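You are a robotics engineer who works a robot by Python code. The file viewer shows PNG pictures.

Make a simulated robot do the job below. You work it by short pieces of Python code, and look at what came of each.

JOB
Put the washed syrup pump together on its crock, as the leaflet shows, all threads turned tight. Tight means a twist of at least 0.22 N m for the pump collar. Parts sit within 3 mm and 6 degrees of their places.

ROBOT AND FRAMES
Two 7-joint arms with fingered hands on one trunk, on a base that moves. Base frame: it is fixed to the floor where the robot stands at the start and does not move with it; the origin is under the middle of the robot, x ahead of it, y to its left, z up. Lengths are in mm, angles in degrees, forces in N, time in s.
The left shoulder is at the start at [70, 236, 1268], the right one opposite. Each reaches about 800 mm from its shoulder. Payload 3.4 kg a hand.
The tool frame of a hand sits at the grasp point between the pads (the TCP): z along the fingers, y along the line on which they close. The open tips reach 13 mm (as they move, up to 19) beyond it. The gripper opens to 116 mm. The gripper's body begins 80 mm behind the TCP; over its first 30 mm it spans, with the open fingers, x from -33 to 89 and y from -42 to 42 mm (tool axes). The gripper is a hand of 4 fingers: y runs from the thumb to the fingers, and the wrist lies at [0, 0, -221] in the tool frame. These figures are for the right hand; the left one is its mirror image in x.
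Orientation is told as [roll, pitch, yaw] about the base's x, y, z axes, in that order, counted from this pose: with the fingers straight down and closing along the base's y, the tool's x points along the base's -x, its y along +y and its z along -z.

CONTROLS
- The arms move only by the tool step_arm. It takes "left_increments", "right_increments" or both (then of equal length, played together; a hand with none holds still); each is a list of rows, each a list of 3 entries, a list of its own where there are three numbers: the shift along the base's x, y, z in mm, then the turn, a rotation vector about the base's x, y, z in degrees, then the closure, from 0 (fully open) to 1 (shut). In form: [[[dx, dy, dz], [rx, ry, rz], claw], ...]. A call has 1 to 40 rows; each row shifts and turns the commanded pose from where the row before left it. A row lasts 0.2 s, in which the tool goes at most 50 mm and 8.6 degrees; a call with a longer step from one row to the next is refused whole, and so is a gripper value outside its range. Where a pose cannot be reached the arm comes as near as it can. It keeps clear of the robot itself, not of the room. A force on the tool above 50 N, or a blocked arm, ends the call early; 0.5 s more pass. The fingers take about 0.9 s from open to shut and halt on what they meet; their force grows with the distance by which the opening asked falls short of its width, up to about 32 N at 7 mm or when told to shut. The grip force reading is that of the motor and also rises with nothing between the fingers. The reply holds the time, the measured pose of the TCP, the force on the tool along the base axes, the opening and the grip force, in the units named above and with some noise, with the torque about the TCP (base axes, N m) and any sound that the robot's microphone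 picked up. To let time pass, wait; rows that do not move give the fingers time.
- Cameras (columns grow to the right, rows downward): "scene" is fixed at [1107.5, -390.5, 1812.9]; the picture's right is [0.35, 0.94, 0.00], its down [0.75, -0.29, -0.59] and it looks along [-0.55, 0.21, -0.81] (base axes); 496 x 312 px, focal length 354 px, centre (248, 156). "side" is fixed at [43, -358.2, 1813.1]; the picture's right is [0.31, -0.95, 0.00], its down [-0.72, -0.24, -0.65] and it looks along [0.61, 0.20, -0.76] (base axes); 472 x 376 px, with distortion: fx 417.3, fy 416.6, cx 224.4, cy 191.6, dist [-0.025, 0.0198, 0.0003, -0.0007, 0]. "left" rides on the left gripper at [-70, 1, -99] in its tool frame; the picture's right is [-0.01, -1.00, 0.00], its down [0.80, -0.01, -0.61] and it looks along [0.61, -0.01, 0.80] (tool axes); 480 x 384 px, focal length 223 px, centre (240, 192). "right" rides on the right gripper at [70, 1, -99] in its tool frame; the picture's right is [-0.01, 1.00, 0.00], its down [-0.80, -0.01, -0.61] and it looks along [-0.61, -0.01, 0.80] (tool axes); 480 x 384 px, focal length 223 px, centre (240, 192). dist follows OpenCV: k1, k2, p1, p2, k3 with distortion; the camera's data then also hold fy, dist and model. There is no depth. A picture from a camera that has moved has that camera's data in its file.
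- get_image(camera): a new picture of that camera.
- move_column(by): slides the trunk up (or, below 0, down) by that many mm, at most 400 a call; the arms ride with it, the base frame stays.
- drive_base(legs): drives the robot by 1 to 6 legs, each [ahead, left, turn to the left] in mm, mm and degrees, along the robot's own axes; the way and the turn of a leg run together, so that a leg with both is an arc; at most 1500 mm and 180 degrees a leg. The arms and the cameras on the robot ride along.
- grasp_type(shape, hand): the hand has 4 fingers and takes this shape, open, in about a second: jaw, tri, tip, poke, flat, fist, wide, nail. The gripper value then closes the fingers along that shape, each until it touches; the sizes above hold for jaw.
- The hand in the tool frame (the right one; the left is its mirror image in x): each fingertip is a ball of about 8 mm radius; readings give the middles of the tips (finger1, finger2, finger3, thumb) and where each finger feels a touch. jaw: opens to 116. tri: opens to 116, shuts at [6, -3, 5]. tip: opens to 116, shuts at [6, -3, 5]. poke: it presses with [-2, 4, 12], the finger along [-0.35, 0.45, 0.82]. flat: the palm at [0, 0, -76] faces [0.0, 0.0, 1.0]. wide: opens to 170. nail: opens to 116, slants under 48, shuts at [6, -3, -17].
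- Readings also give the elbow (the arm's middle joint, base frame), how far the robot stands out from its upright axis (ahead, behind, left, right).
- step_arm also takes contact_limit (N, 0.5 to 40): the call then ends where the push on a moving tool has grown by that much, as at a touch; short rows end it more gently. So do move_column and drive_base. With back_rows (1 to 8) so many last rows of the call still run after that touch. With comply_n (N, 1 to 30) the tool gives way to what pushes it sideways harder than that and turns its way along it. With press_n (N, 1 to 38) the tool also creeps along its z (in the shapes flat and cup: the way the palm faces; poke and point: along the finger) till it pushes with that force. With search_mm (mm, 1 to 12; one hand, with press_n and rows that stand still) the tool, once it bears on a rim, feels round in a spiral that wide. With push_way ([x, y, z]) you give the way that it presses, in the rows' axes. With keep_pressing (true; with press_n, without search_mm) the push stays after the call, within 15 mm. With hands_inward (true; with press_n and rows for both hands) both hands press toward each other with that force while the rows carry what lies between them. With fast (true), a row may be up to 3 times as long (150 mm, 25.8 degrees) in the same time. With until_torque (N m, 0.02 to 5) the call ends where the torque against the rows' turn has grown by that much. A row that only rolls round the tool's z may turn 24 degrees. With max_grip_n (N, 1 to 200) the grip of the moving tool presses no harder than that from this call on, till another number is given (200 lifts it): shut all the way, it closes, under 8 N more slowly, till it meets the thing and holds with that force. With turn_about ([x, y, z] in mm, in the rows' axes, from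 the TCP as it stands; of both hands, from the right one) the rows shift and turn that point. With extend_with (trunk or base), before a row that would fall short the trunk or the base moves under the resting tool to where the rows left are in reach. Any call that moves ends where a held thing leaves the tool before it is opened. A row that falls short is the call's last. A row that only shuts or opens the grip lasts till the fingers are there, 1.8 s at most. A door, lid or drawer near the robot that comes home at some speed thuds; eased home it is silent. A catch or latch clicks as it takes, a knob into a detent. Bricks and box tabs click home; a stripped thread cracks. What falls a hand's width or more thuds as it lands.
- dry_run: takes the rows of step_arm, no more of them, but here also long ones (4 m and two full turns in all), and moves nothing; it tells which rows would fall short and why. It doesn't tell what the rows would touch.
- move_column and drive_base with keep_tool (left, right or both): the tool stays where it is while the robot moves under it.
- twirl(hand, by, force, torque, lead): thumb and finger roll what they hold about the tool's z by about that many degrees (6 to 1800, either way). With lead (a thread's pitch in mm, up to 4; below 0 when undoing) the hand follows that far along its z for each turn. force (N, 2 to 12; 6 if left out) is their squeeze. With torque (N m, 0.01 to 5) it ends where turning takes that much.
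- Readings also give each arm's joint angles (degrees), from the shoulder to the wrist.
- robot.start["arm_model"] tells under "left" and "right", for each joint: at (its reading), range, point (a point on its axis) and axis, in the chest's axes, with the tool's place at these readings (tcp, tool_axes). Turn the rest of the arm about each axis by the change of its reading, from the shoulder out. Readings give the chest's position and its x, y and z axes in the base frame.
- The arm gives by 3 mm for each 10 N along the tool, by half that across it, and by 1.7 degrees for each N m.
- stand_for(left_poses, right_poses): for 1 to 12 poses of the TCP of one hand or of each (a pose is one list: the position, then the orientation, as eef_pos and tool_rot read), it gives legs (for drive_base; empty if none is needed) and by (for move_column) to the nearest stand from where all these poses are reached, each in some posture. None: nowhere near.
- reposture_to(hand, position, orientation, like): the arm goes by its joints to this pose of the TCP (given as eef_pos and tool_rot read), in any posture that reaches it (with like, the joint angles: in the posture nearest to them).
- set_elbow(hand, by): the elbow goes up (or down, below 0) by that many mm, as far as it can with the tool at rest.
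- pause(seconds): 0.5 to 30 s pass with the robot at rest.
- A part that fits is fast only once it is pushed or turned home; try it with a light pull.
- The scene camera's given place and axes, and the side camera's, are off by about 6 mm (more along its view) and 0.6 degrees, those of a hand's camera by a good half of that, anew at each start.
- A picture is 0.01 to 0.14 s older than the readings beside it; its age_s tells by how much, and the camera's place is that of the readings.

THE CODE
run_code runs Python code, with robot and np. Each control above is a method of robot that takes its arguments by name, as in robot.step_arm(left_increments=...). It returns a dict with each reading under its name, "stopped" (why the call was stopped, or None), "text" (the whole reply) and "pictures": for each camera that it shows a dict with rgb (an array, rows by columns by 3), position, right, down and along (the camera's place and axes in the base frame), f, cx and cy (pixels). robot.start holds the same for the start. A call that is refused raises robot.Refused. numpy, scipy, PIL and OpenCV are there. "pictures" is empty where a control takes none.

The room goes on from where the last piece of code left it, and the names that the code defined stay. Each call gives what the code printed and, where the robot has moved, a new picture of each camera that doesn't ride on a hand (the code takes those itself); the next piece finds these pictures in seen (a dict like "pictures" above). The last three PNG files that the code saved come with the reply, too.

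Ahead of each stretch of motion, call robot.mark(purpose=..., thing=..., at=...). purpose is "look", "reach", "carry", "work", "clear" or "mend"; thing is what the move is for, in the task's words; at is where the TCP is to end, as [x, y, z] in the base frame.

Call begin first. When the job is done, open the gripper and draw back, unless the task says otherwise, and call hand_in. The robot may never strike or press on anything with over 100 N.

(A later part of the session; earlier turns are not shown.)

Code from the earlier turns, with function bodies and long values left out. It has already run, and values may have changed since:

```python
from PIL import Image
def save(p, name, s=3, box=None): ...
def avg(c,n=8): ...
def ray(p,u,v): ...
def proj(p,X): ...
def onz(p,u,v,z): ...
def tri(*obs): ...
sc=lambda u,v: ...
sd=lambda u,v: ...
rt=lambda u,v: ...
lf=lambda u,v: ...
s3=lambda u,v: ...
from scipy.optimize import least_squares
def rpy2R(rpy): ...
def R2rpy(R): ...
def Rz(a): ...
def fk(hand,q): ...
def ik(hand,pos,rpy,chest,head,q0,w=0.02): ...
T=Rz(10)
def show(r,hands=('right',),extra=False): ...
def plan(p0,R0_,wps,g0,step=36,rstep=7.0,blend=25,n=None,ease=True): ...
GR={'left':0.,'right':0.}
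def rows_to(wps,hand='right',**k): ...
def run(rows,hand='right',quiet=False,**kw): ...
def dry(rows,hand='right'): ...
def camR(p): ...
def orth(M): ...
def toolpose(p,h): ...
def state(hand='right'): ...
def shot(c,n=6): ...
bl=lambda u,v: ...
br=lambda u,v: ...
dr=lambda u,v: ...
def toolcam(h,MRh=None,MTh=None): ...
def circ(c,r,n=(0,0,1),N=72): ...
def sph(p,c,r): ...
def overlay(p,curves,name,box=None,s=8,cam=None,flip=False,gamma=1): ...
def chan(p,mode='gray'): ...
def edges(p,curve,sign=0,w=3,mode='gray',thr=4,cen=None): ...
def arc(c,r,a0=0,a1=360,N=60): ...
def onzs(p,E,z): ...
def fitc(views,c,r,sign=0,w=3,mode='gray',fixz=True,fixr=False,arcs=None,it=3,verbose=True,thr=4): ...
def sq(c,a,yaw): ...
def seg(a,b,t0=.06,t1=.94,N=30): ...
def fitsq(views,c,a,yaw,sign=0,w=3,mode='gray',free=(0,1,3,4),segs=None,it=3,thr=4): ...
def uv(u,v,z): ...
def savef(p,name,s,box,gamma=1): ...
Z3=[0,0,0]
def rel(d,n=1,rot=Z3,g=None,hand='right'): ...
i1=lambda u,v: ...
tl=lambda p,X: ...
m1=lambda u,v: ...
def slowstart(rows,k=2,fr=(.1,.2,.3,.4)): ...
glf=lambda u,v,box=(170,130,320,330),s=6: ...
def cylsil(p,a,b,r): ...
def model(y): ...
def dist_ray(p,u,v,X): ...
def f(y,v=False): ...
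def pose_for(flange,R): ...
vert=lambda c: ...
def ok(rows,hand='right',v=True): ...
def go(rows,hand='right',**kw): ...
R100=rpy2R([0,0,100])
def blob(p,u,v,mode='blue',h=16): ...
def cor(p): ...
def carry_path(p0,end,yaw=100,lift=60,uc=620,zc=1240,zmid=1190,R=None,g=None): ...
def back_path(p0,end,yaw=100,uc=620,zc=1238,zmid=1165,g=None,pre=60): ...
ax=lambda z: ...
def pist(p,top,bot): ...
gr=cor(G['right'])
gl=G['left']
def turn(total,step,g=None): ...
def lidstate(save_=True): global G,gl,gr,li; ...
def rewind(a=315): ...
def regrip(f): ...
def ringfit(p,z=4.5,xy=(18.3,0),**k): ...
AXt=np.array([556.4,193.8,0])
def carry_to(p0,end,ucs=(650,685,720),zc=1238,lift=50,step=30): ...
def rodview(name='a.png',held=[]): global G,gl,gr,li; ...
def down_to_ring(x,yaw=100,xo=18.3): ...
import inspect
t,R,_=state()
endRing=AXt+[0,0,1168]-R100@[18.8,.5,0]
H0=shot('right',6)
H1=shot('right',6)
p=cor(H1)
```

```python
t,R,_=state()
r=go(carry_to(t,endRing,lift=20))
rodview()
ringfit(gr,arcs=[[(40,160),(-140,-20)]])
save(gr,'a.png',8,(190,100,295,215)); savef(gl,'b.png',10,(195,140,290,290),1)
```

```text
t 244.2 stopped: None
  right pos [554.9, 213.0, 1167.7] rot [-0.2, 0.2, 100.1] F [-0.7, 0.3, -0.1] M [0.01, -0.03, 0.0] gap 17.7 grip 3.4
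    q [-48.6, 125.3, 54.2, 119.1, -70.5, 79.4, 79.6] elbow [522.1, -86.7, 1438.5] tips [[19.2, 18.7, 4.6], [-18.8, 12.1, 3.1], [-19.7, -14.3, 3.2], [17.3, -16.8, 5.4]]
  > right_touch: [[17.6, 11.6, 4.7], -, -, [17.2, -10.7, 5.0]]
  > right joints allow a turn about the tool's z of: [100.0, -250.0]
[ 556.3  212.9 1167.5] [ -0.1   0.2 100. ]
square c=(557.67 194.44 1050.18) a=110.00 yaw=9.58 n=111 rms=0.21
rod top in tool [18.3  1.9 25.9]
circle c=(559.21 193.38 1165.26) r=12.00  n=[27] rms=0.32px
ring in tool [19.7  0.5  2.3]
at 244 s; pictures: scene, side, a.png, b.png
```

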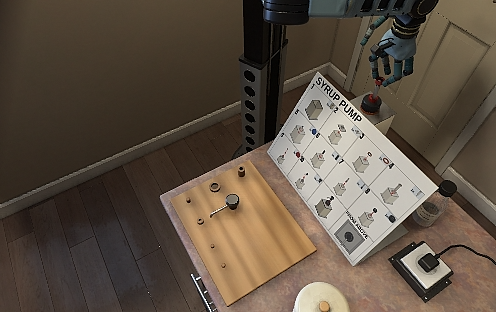

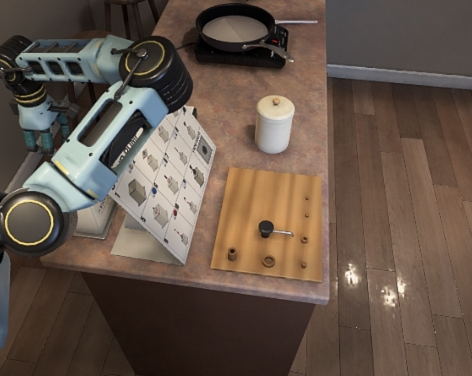

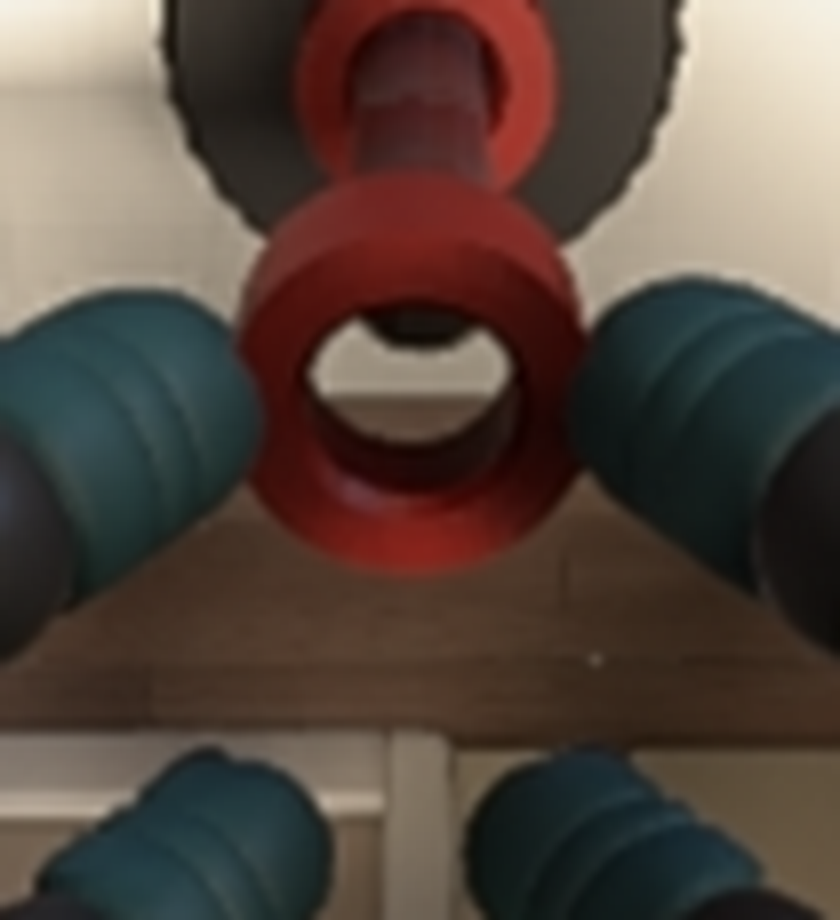

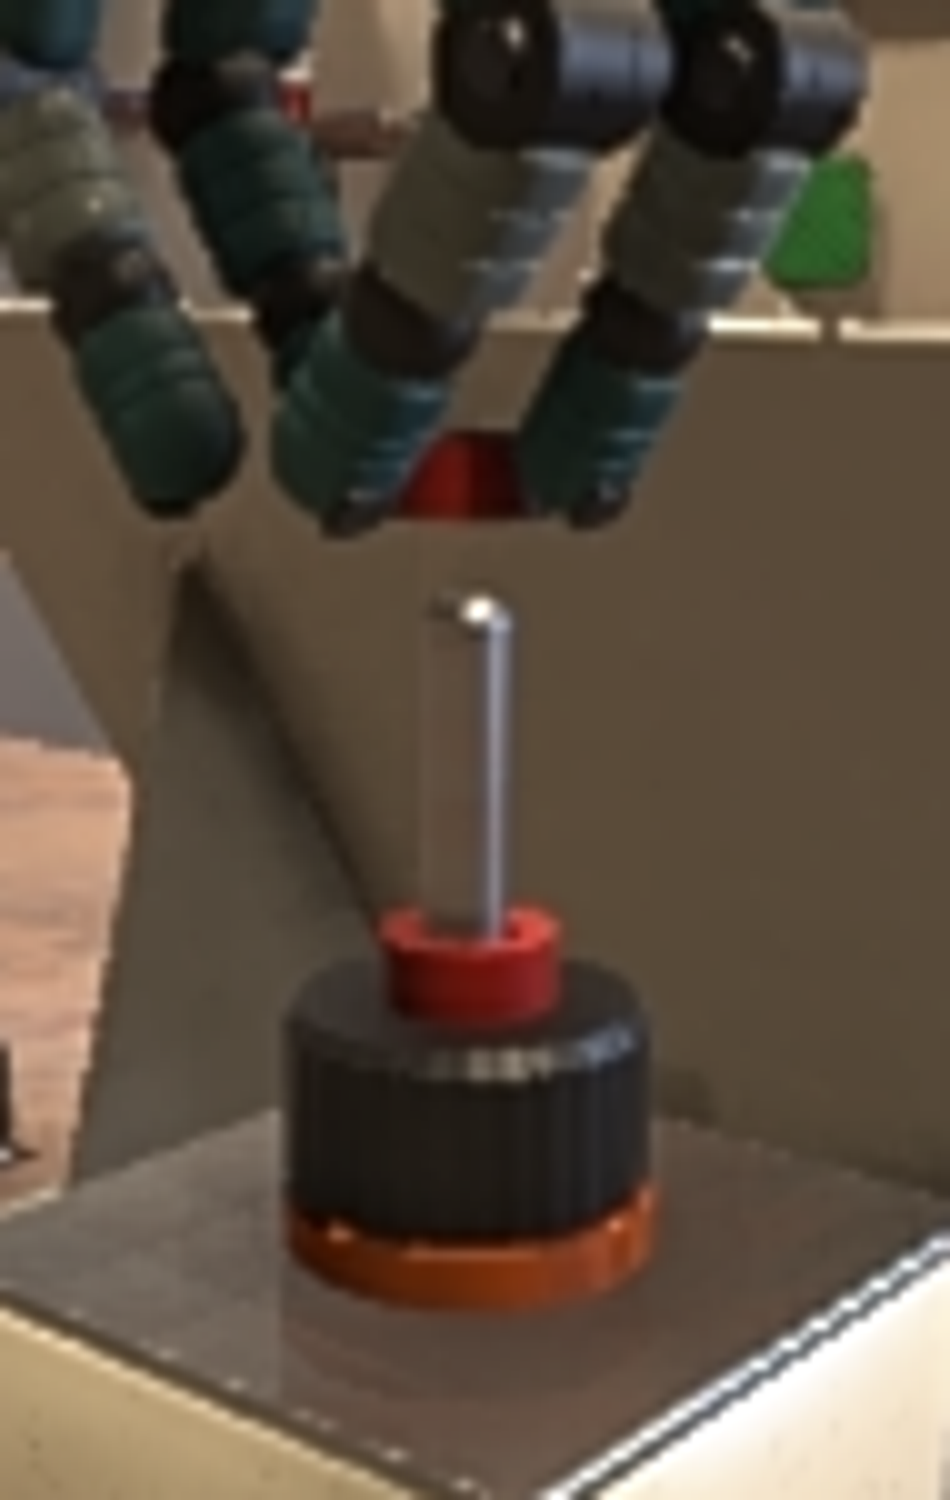

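```python
def tc(p,c,r): 
    a=np.radians(np.arange(0,361,6)); return np.array([p['tcp']+p['R']@(np.array(c)+[r*np.cos(x),r*np.sin(x),0]) for x in a])
overlay(gr,[tc(gr,(18.6,.5,4.2),12),tc(gr,(18.6,.5,4.2),6.7),tc(gr,(18.6,.5,14.2),6.7),tc(gr,(18.3,1.9,25.9),5)],'a.png',(205,100,280,180),13,gamma=.7)
```

```text
a.png box (205, 100, 280, 180) s 13
at 244 s; pictures: a.png
```

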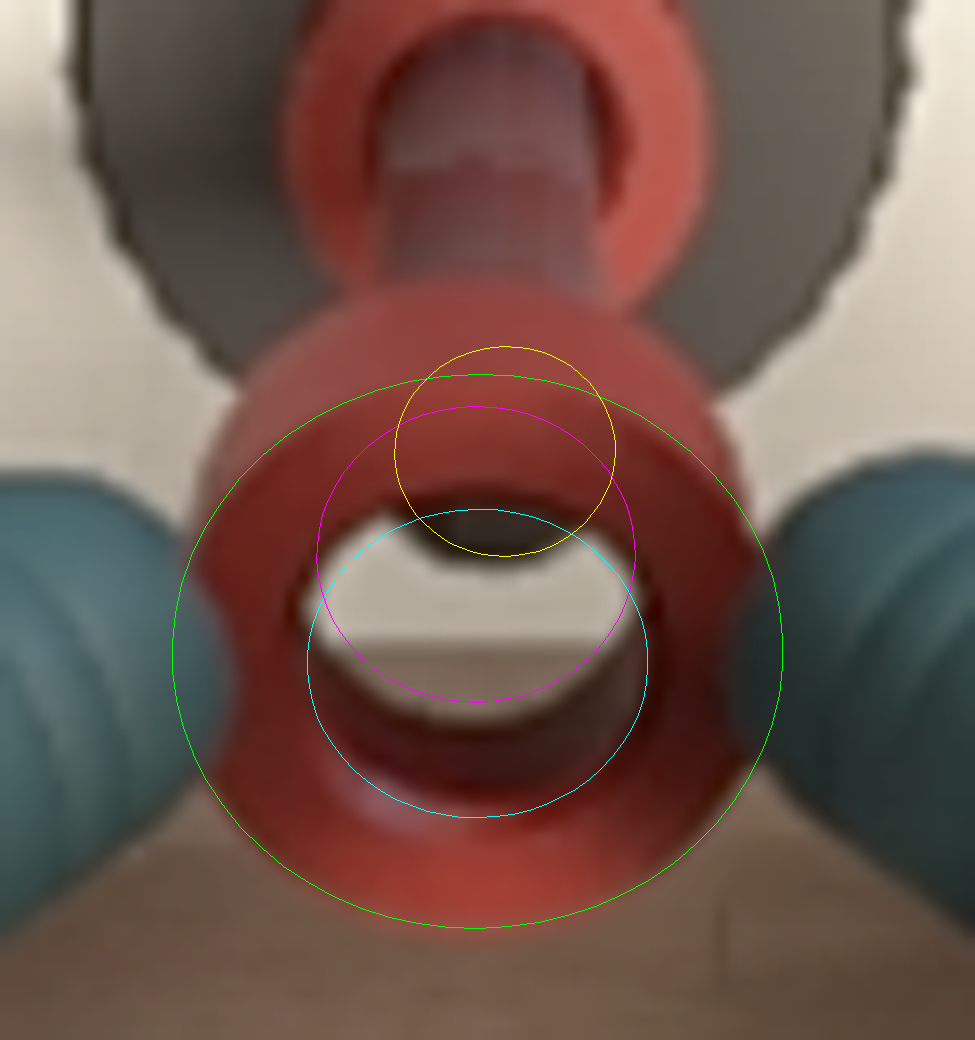

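```python
t,R,_=state()
d=R@[-.7,.9,0]; d[2]=0
robot.mark(purpose='carry',thing='second red ring',at=[t[0]+d[0],t[1]+d[1],1111.5])
r=run(rel(d+[0,0,-4],1)+rel([0,0,-16],5)+rel([0,0,-39],8),contact_limit=2.5)
G={c:shot(c,6) for c in('left','right')}
save(G['right'],'a.png',8,(190,100,295,215)); savef(G['left'],'b.png',10,(195,140,290,290),1)
```

```text
t 247.9 stopped: stopped in row 14 (right hand): the force on the tool changed by as much as was asked; the commanded pose now lies on the row's line, as far along as the tool got
  right pos [553.7, 213.1, 1110.8] rot [-0.1, 0.2, 100.1] F [-0.1, -0.3, 0.5] M [-0.01, 0.01, 0.02] gap 17.8 grip 3.8
    q [-50.7, 128.0, 45.8, 120.4, -75.2, 69.3, 81.0] elbow [527.3, -75.5, 1436.1] tips [[19.2, 18.7, 4.6], [-18.8, 12.1, 3.1], [-19.7, -14.3, 3.2], [17.3, -16.8, 5.4]]
  > right_touch: [[18.8, 12.3, 5.7], -, -, [18.3, -10.7, 4.9]]
  > right joints allow a turn about the tool's z of: [100.0, -250.0]
  > stopped in row 14 (right hand): the force on the tool changed by as much as was asked; the commanded pose now lies on the row's line, as far along as the tool got
at 248 s; pictures: scene, side, a.png, b.png
```

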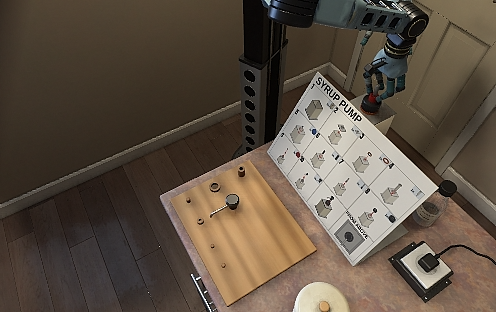

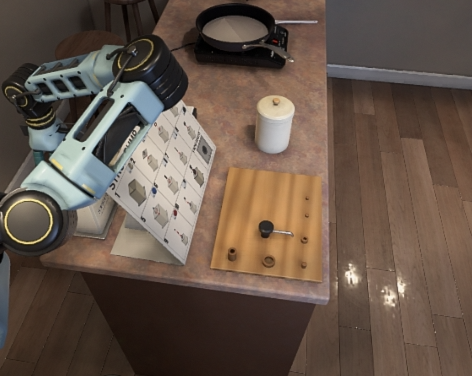

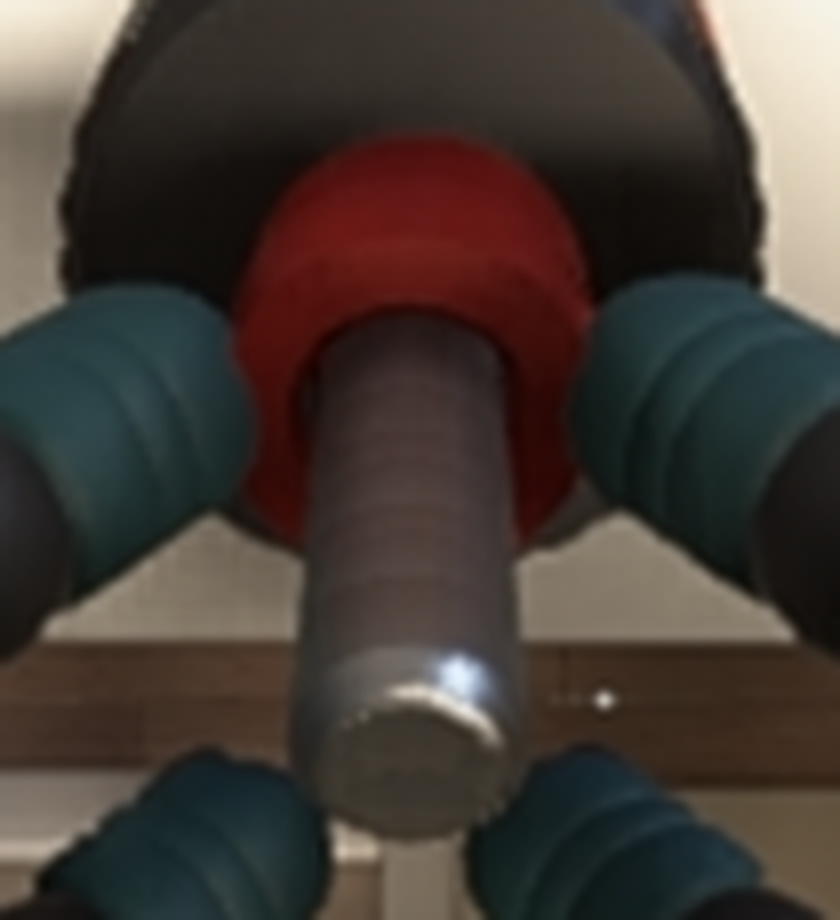

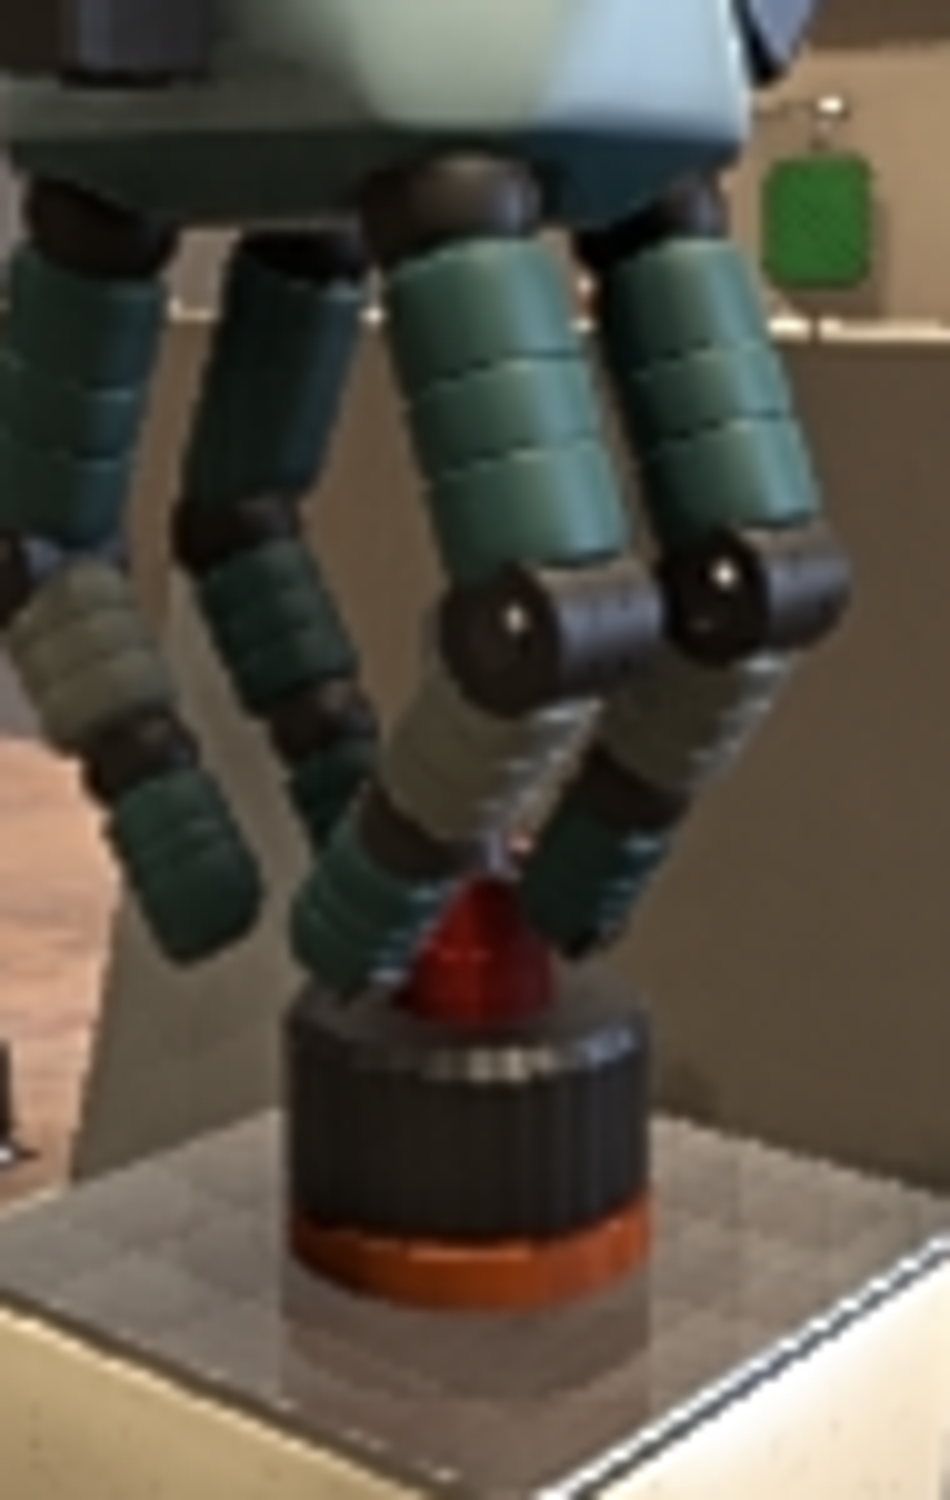

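```python
G2=G
S={c:shot(c,8) for c in('scene','side')}
print(proj(S['scene'],np.array([642,-266,958.])),proj(S['side'],np.array([642,-266,958.])))
save(S['scene'],'a.png',16,(200,185,255,230)); save(S['side'],'b.png',16,(250,210,305,250))
im=(255*(H1['rgb']/255.)**.6).astype(np.uint8); q=dict(H1); q['rgb']=im
save(q,'c.png',8,(30,0,160,130))
```

```text
[230.2 198.8] [264.8 230.2]
at 248 s; pictures: a.png, b.png, c.png
```

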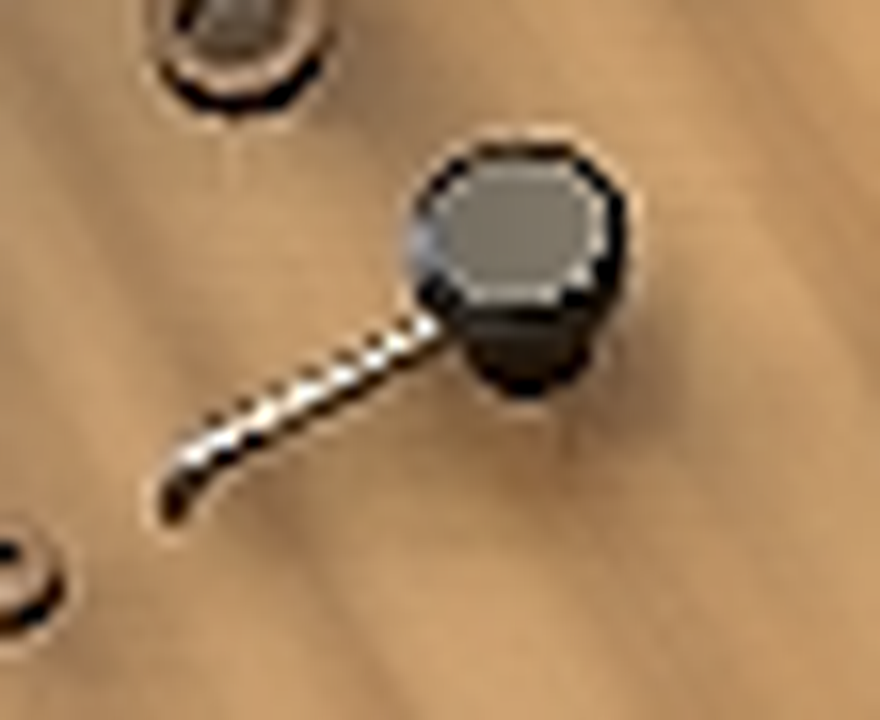

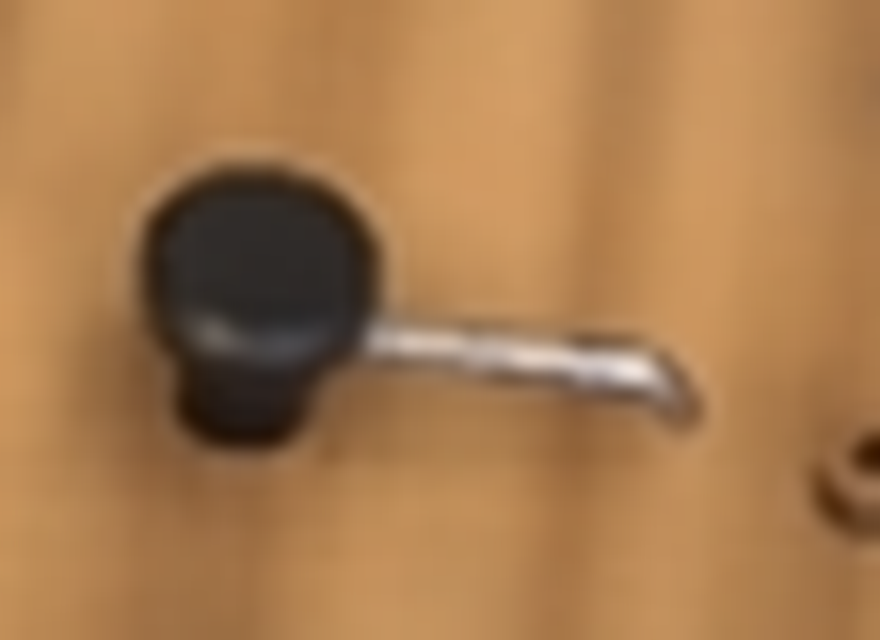

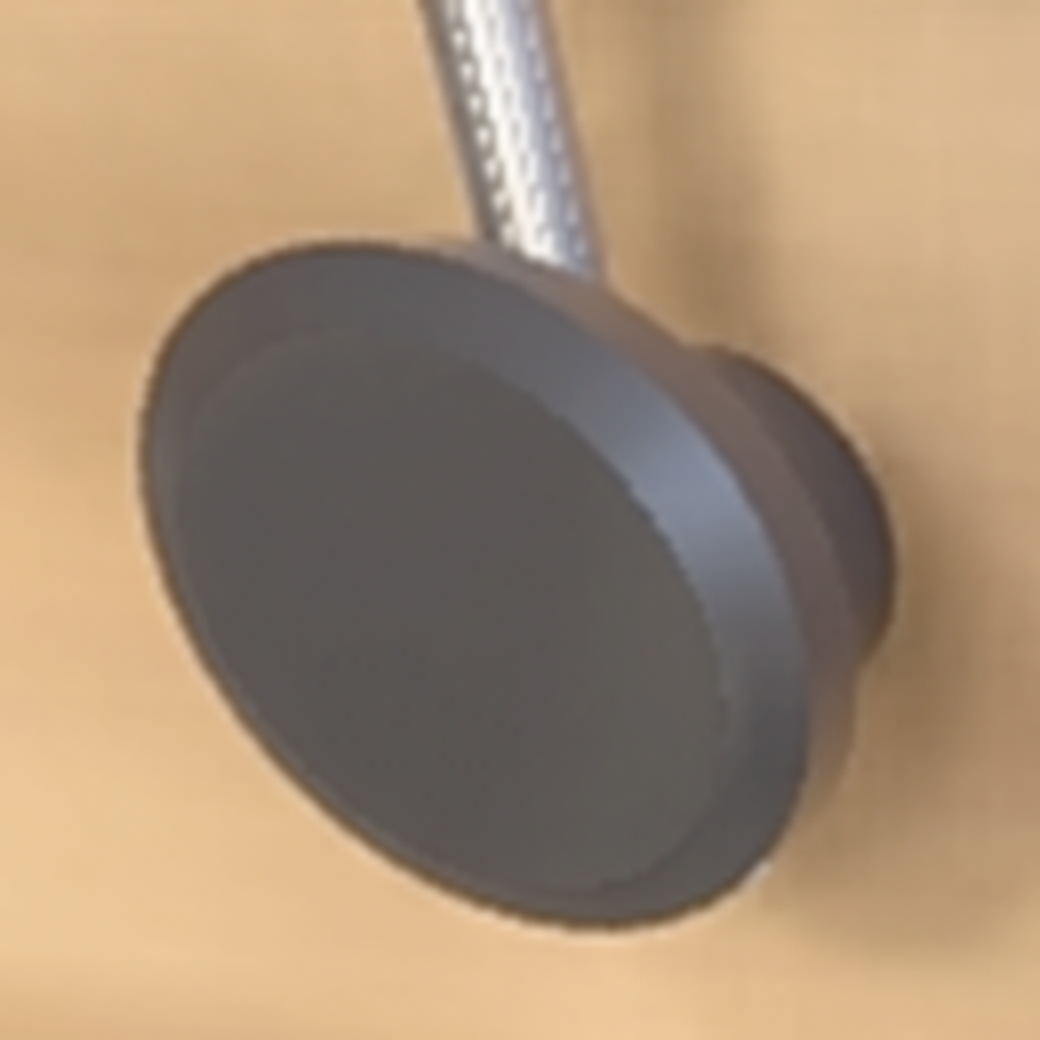

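```python
h0,h1=cor(H0),cor(H1)
c=np.array([642,-266.])
def hm(c,rs=10,rk=19,z1=948,z2=956,z3=959,rt=16,z0=922):
    return [circ(np.r_[c,z3],rt),circ(np.r_[c,z2],rk),circ(np.r_[c,z1],rk),circ(np.r_[c,z0],rs)]
overlay(h1,hm(c),'a.png',(30,0,160,130),8,gamma=.6)
overlay(h0,hm(c),'b.png',(0,20,140,170),7,gamma=.6)
```

```text
a.png box (30, 0, 160, 130) s 8
b.png box (0, 20, 140, 170) s 7
at 248 s; pictures: a.png, b.png
```

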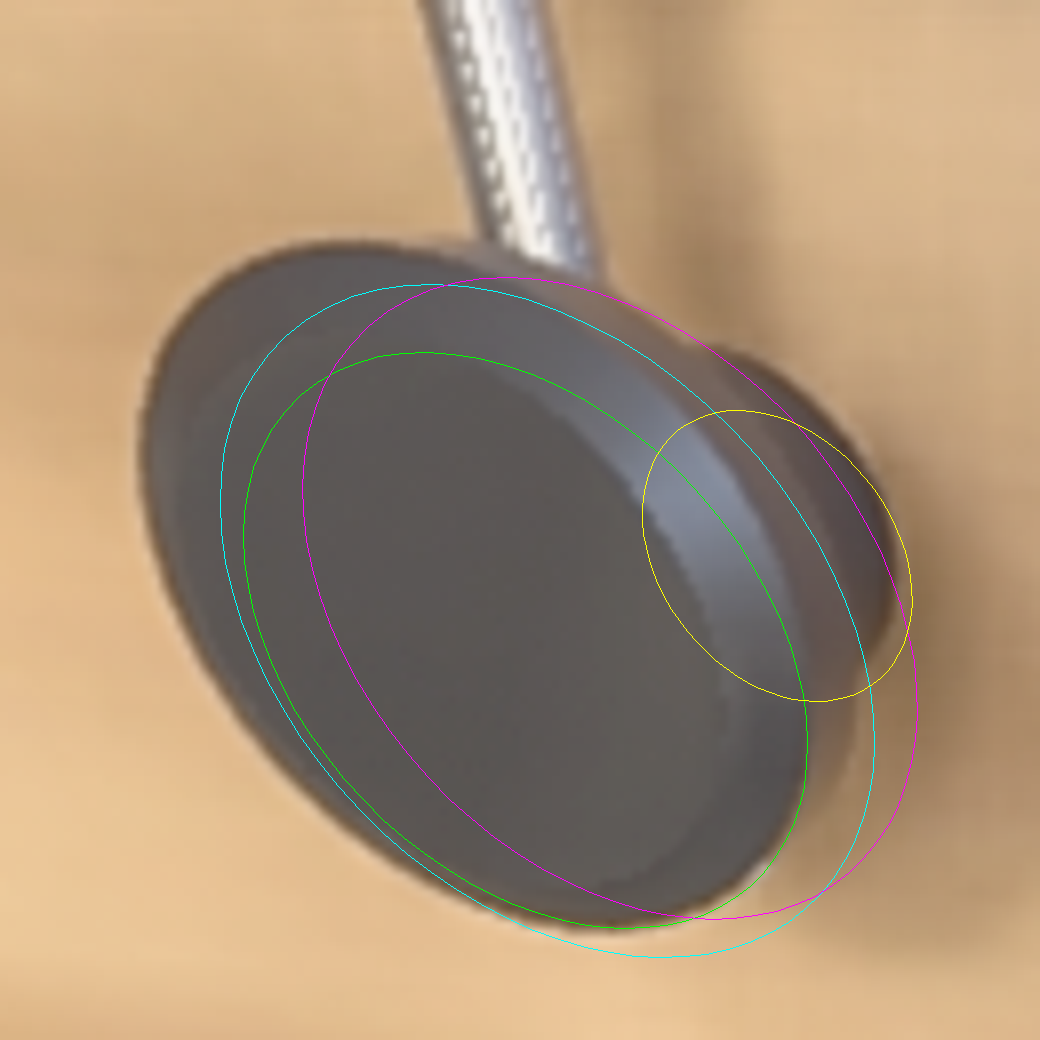

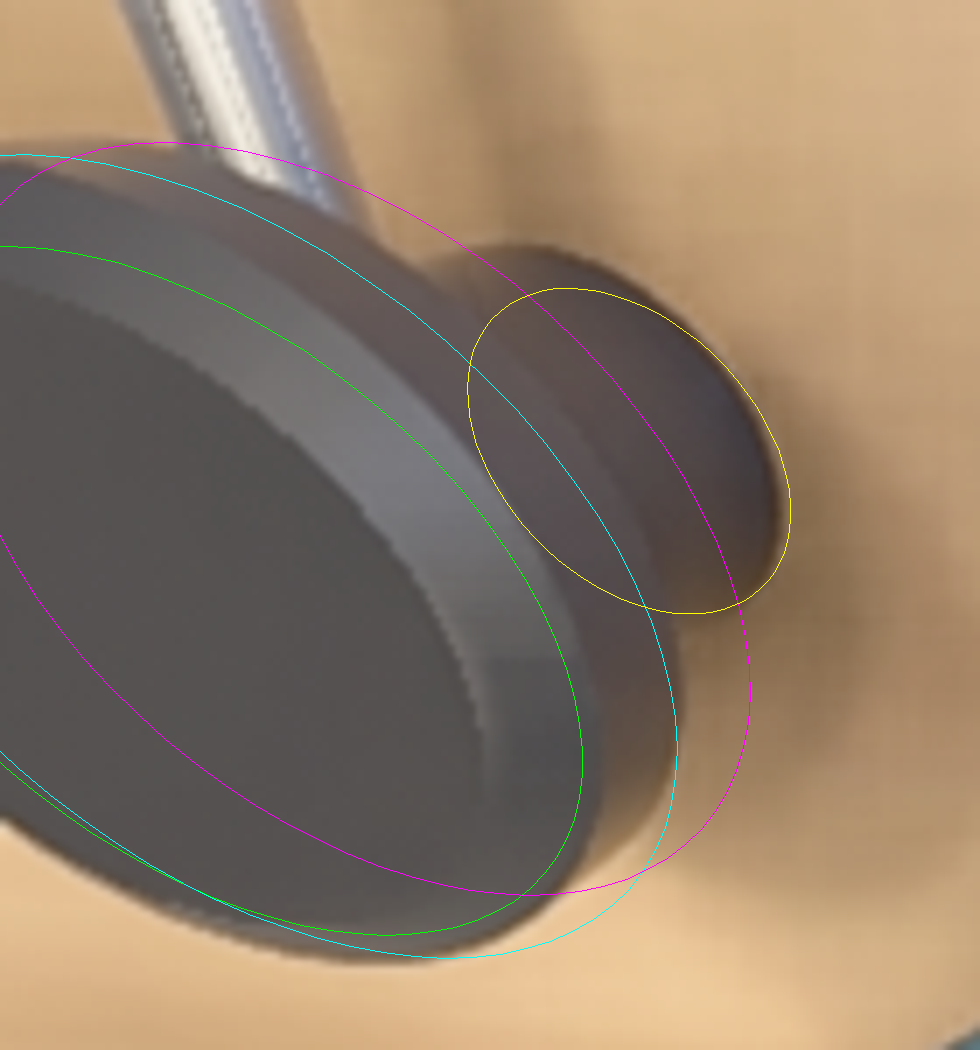

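```python
def P1(l): return np.array(l,float)/8+[30,0]
def P0(l): return np.array(l,float)/7+[0,20]
D=[(h1,'z2',P1([(139,450),(165,335),(240,262),(350,241),(600,352),(740,500),(805,680),(790,820),(700,912),(600,932),(440,885),(280,770),(175,610)])),
   (h1,'z3',P1([(172,490),(210,385),(330,329),(480,368),(635,490),(705,615),(725,740),(680,850),(580,890)])),
   (h1,'z1',P1([(600,286),(690,347),(800,490),(856,690),(840,790)])),
   (h1,'z0',P1([(720,346),(800,392),(870,480),(897,570),(880,640)])),
   (h0,'z2',P0([(100,188),(300,302),(480,470),(590,670),(595,820),(520,920),(380,964),(200,925),(10,825)])),
   (h0,'z3',P0([(20,282),(200,365),(370,505),(470,660),(485,770)])),
   (h0,'z1',P0([(250,175),(400,258),(560,420),(675,620),(685,720),(650,820)])),
   (h0,'z0',P0([(520,243),(620,275),(720,360),(778,470),(775,560),(735,608)]))]
def f(x):
    cx,cy,rs,rk,rt,z1,z2,z3=x; o=[]
    for p,k,U in D:
        z,r={'z0':(922,rs),'z1':(z1,rk),'z2':(z2,rk),'z3':(z3,rt)}[k]
        for u,v in U:
            X=onz(p,u,v,z); o.append(np.hypot(X[0]-cx,X[1]-cy)-r)
    return o
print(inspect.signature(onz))
s=least_squares(f,[644,-268,11,19,16,950,958,961]); print(s.x,np.std(s.fun)); HD=s.x
cx,cy,rs,rk,rt,z1,z2,z3=HD
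overlay(h1,hm([cx,cy],rs,rk,z1,z2,z3,rt),'a.png',(30,0,160,130),8,gamma=.6)
# spout axis
for z in (938,942,946):
    a=[onz(h1,*u,z) for u in P1([(485,0),(545,255)])]; b=[onz(h0,*u,z) for u in P0([(205,0),(280,170)])]
    print(z,[np.degrees(np.arctan2(*(q[0]-q[1])[[1,0]])).round(1) for q in(a,b)],[np.degrees(np.arctan2(q[1]-cy,q[0]-cx)).round(1) for q in a+b])
```

```text
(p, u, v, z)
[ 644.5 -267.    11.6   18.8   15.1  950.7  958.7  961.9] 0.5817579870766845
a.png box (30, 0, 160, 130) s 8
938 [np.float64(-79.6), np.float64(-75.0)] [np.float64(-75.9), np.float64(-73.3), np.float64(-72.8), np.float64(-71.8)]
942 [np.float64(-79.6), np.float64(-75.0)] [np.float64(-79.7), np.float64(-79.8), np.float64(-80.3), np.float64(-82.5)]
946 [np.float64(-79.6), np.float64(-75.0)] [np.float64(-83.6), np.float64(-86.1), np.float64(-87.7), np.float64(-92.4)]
at 248 s; pictures: a.png
```

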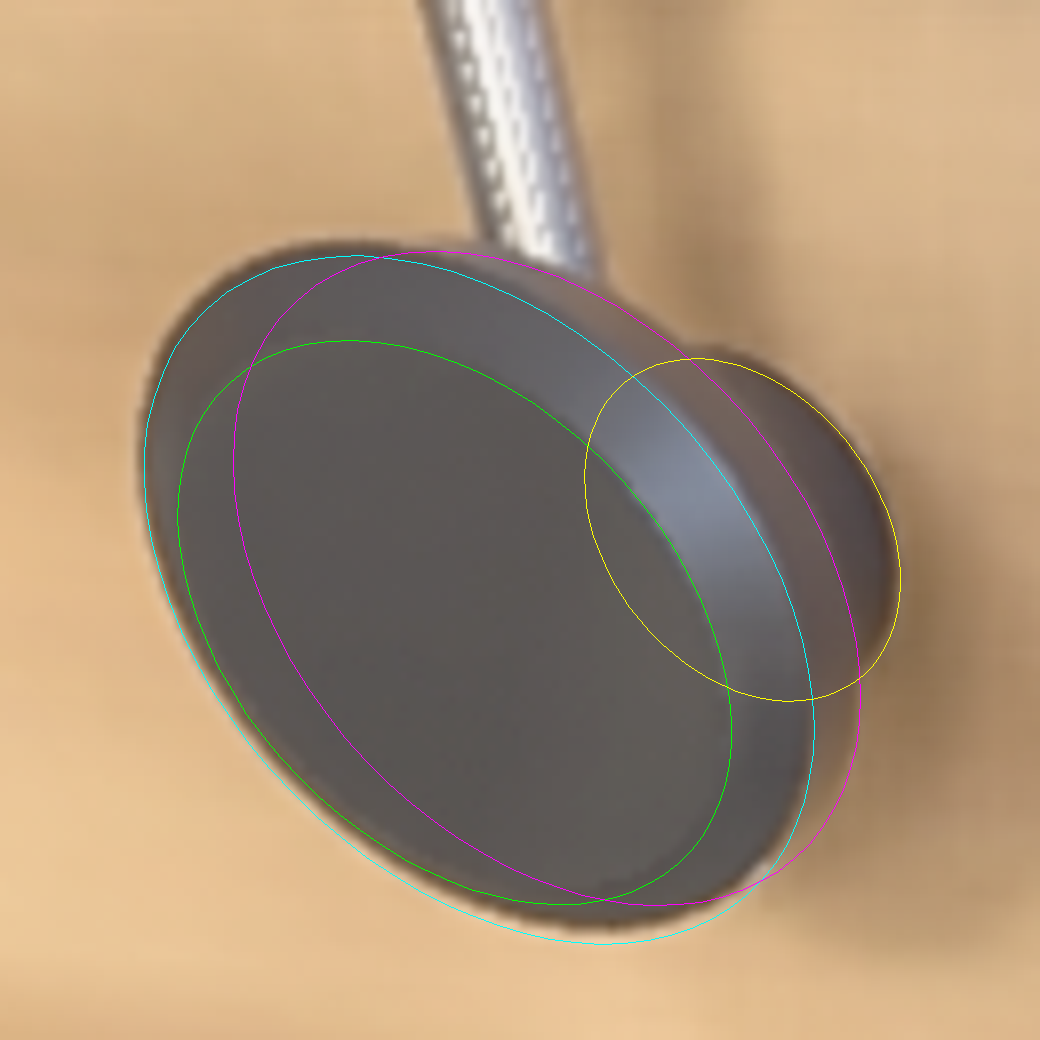

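```python
t,R,_=state()
pre=np.array([644.5,-267,1000.])
robot.mark(purpose='clear',thing='second red ring',at=[t[0],t[1],1195])
r=robot.grasp_type(shape='jaw',hand='right'); GR['right']=0.0; show(r,('right',),True)
t,R,_=state()
for uc in (620,640,660,690):
    w=back_path(t,pre,yaw=100,uc=uc,zmid=1150,g=.58,pre=45)
    rows=rows_to(w,step=35,blend=35)
    if ok(rows): print(uc,len(rows)); break
else: raise RuntimeError
P=t+np.cumsum([x[0] for x in rows],0); print(np.c_[(T.T@P.T).T,[x[2] for x in rows]].round(1))
G={c:shot(c,6) for c in('left','right')}
savef(G['left'],'b.png',10,(195,140,290,290),1)
```

```text
t 248.8 stopped: None
  right pos [553.8, 212.9, 1110.6] rot [-0.1, 0.1, 100.1] F [-0.2, -0.5, -0.6] M [0.0, -0.02, -0.02] gap 113.3 grip 0.0
    q [-50.7, 128.0, 45.8, 120.5, -75.2, 69.3, 81.0] elbow [527.3, -75.5, 1436.1] tips [[19.0, 60.6, 5.7], [-19.2, 61.7, 5.5], [-19.1, -63.0, 6.4], [17.3, -63.2, 4.9]]
620 22
[[ 583.5  112.7 1127.1    0. ]
 [ 583.6  112.  1159.9    0. ]
 [ 585.2  104.2 1188.1    0. ]
 [ 589.5   82.  1207.2    0. ]
 [ 595.2   53.1 1221.7    0. ]
 [ 601.    23.  1233.     0. ]
 [ 606.7   -8.8 1237.5    0. ]
 [ 612.4  -41.5 1237.9    0. ]
 [ 616.9  -73.7 1235.5    0. ]
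 [ 617.4 -104.  1225.6    0.1]
 [ 614.9 -132.8 1209.9    0.2]
 [ 611.9 -161.4 1193.2    0.3]
 [ 608.9 -190.  1176.4    0.4]
 [ 605.9 -218.5 1159.4    0.5]
 [ 602.9 -246.1 1141.1    0.6]
 [ 599.9 -272.8 1121.6    0.6]
 [ 596.9 -299.3 1101.7    0.6]
 [ 593.9 -325.8 1081.8    0.6]
 [ 591.  -351.3 1061.4    0.6]
 [ 589.  -369.3 1037.1    0.6]
 [ 588.4 -374.1 1013.     0.6]
 [ 588.3 -374.9 1000.     0.6]]
at 249 s; pictures: scene, side, b.png
```

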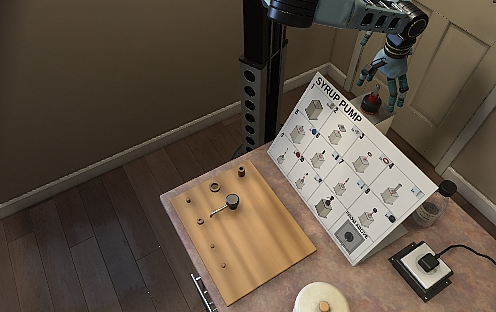

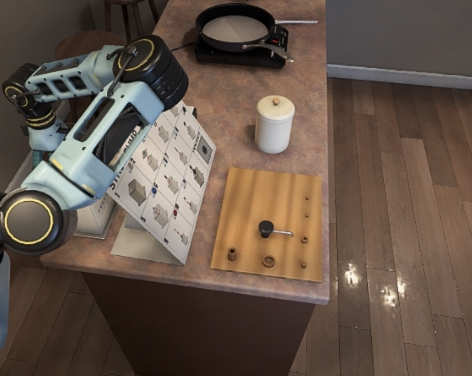

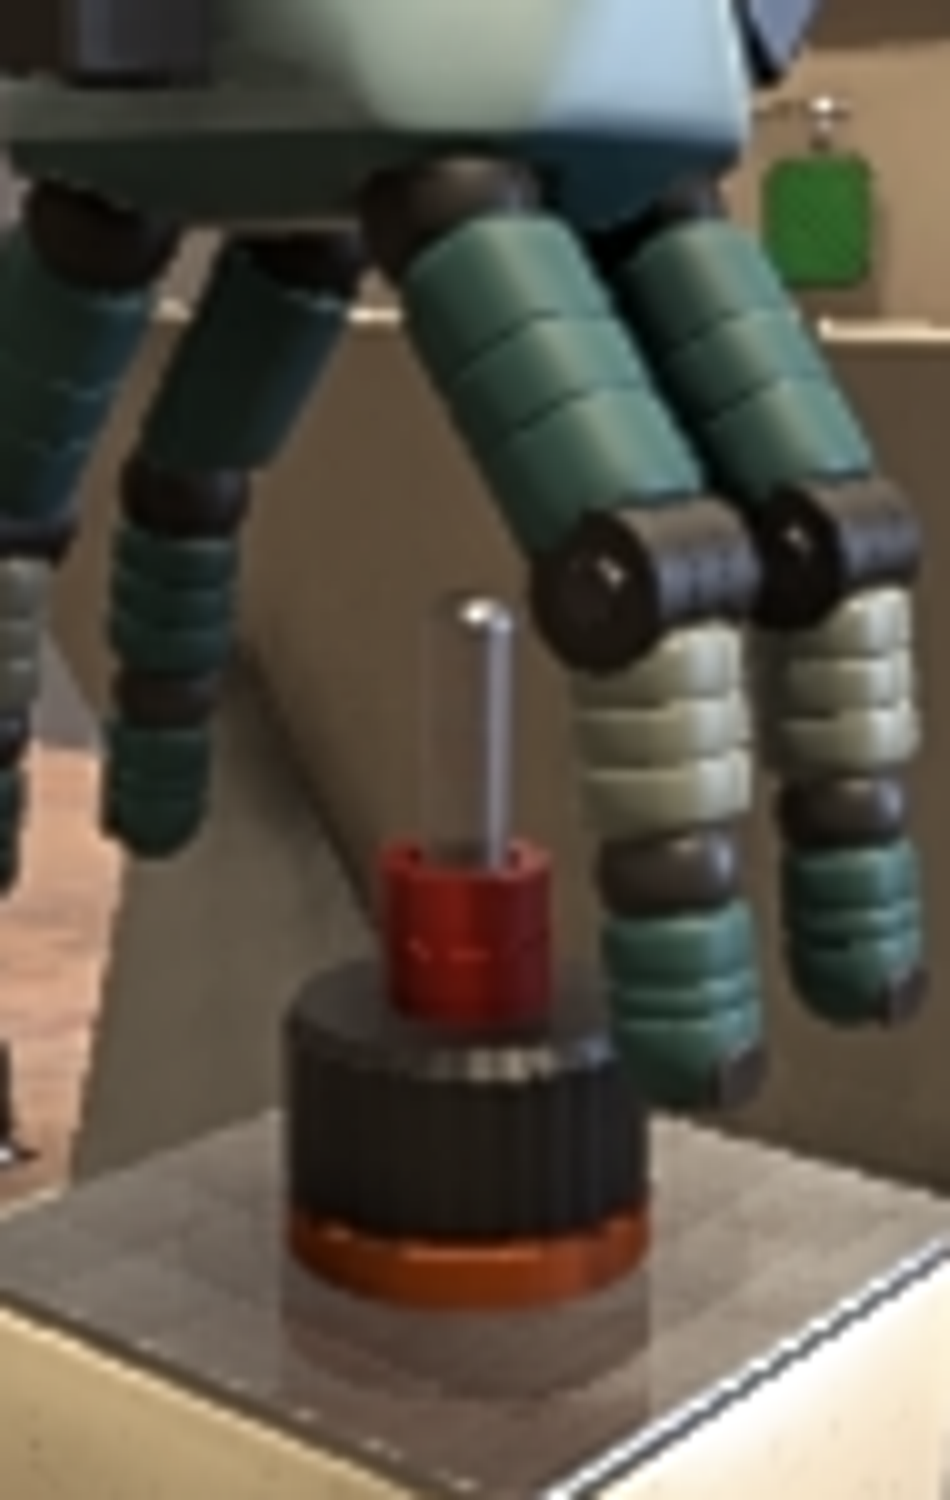

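```python
robot.mark(purpose='reach',thing='head with spout',at=[644.5,-267,960])
r=run(rows)
H2=shot('right',8); h2=cor(H2); print(h2['tcp'],R2rpy(h2['R']))
save(H2,'a.png',2)
overlay(h2,hm([cx,cy],rs,rk,z1,z2,z3,rt),'b.png',(190,40,295,220),6,gamma=.6)
```

```text
t 253.8 stopped: None
  right pos [641.1, -267.0, 1000.4] rot [0.3, 0.0, 100.3] F [0.2, -1.0, -0.6] M [-0.03, -0.01, -0.03] gap 48.7 grip 0.0
    q [-49.8, 53.7, 58.1, 86.7, -112.7, 91.1, -8.9] elbow [337.9, -245.2, 1230.3] tips [[19.1, 33.0, 4.8], [-19.5, 32.3, 5.7], [-18.3, -31.6, 5.2], [17.5, -31.9, 5.4]]
  > right joints allow a turn about the tool's z of: [200.0, -160.0]
[ 643.2 -267.6  999.3] [  0.3   0.1 100.2]
b.png box (190, 40, 295, 220) s 6
at 254 s; pictures: scene, side, a.png, b.png
```

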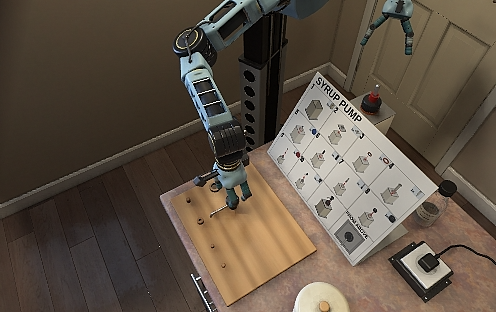

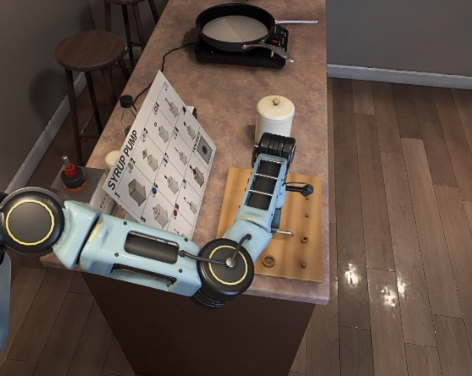

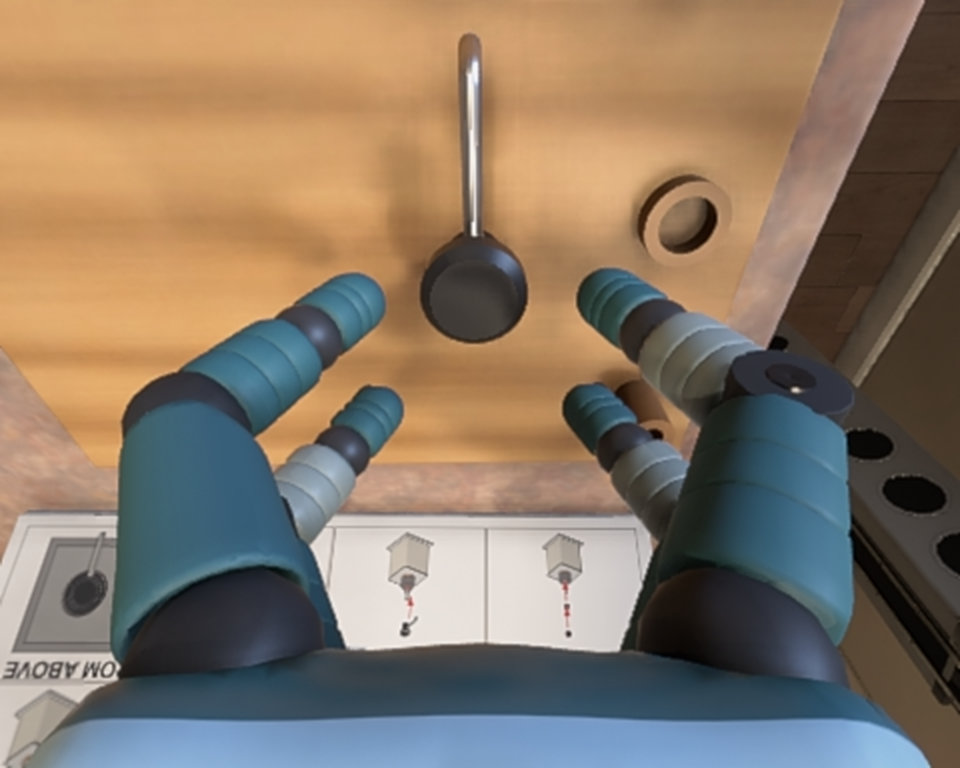

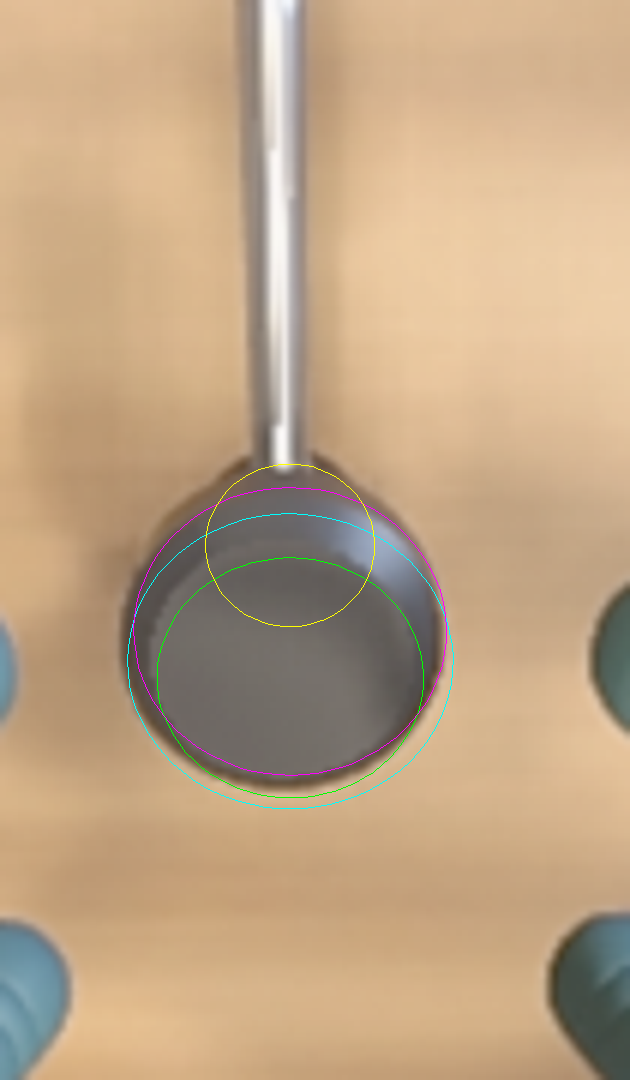

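```python
xk=fitc([h2],[644.8,-269,958.7],18.8,+1,w=4,fixr=False,arcs=[[(5,195)]])
print('knob in tool',tl(h2,xk[:3]))
xk2=fitc([h2],[644.8,-269,958.7],19,+1,w=4,fixr=True,arcs=[[(5,195)]]); print(tl(h2,xk2[:3]))
# spout centre line
I=H2['rgb'].astype(float); sat=(I[...,0]-I[...,2])/(I.sum(2)+1)
pts=[]
for v in range(35,112,4):
    s=sat[v,220:255]; wgt=np.clip(np.median(np.r_[s[:5],s[-5:]])*.7-s,0,None); wgt=np.minimum(wgt,np.percentile(wgt[wgt>0],30)); u=220+.5+(wgt*np.arange(35)).sum()/wgt.sum(); pts.append(onz(h2,u,v+.5,942))
pts=np.array(pts); dd=np.linalg.svd(pts[:,:2]-pts[:,:2].mean(0))[2][0]; dd*=np.sign(-dd[1]); print('spout az',np.degrees(np.arctan2(dd[1],dd[0])),'in tool',tl(h2,pts[0]),tl(h2,pts[-1]))
im=Image.fromarray(H2['rgb']).crop((0,250,330,384)).rotate(180).resize((1650,670),Image.BICUBIC); im.save('a.png')
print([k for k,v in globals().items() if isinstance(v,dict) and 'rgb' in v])
import os; print(sorted(os.listdir('.')))
```

```text
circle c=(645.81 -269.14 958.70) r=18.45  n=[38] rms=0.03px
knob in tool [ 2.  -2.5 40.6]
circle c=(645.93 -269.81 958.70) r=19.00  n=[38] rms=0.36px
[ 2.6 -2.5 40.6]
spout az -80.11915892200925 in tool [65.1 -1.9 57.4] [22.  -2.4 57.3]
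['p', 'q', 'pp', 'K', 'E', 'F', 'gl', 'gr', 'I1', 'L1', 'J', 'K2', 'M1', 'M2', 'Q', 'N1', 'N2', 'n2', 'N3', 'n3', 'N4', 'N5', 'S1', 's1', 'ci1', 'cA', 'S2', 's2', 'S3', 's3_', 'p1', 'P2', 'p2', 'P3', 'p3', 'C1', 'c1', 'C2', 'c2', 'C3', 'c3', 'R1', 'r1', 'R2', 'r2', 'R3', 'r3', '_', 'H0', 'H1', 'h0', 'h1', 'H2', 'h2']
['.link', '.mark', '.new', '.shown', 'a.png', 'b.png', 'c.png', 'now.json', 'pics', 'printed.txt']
at 254 s; pictures: a.png
```

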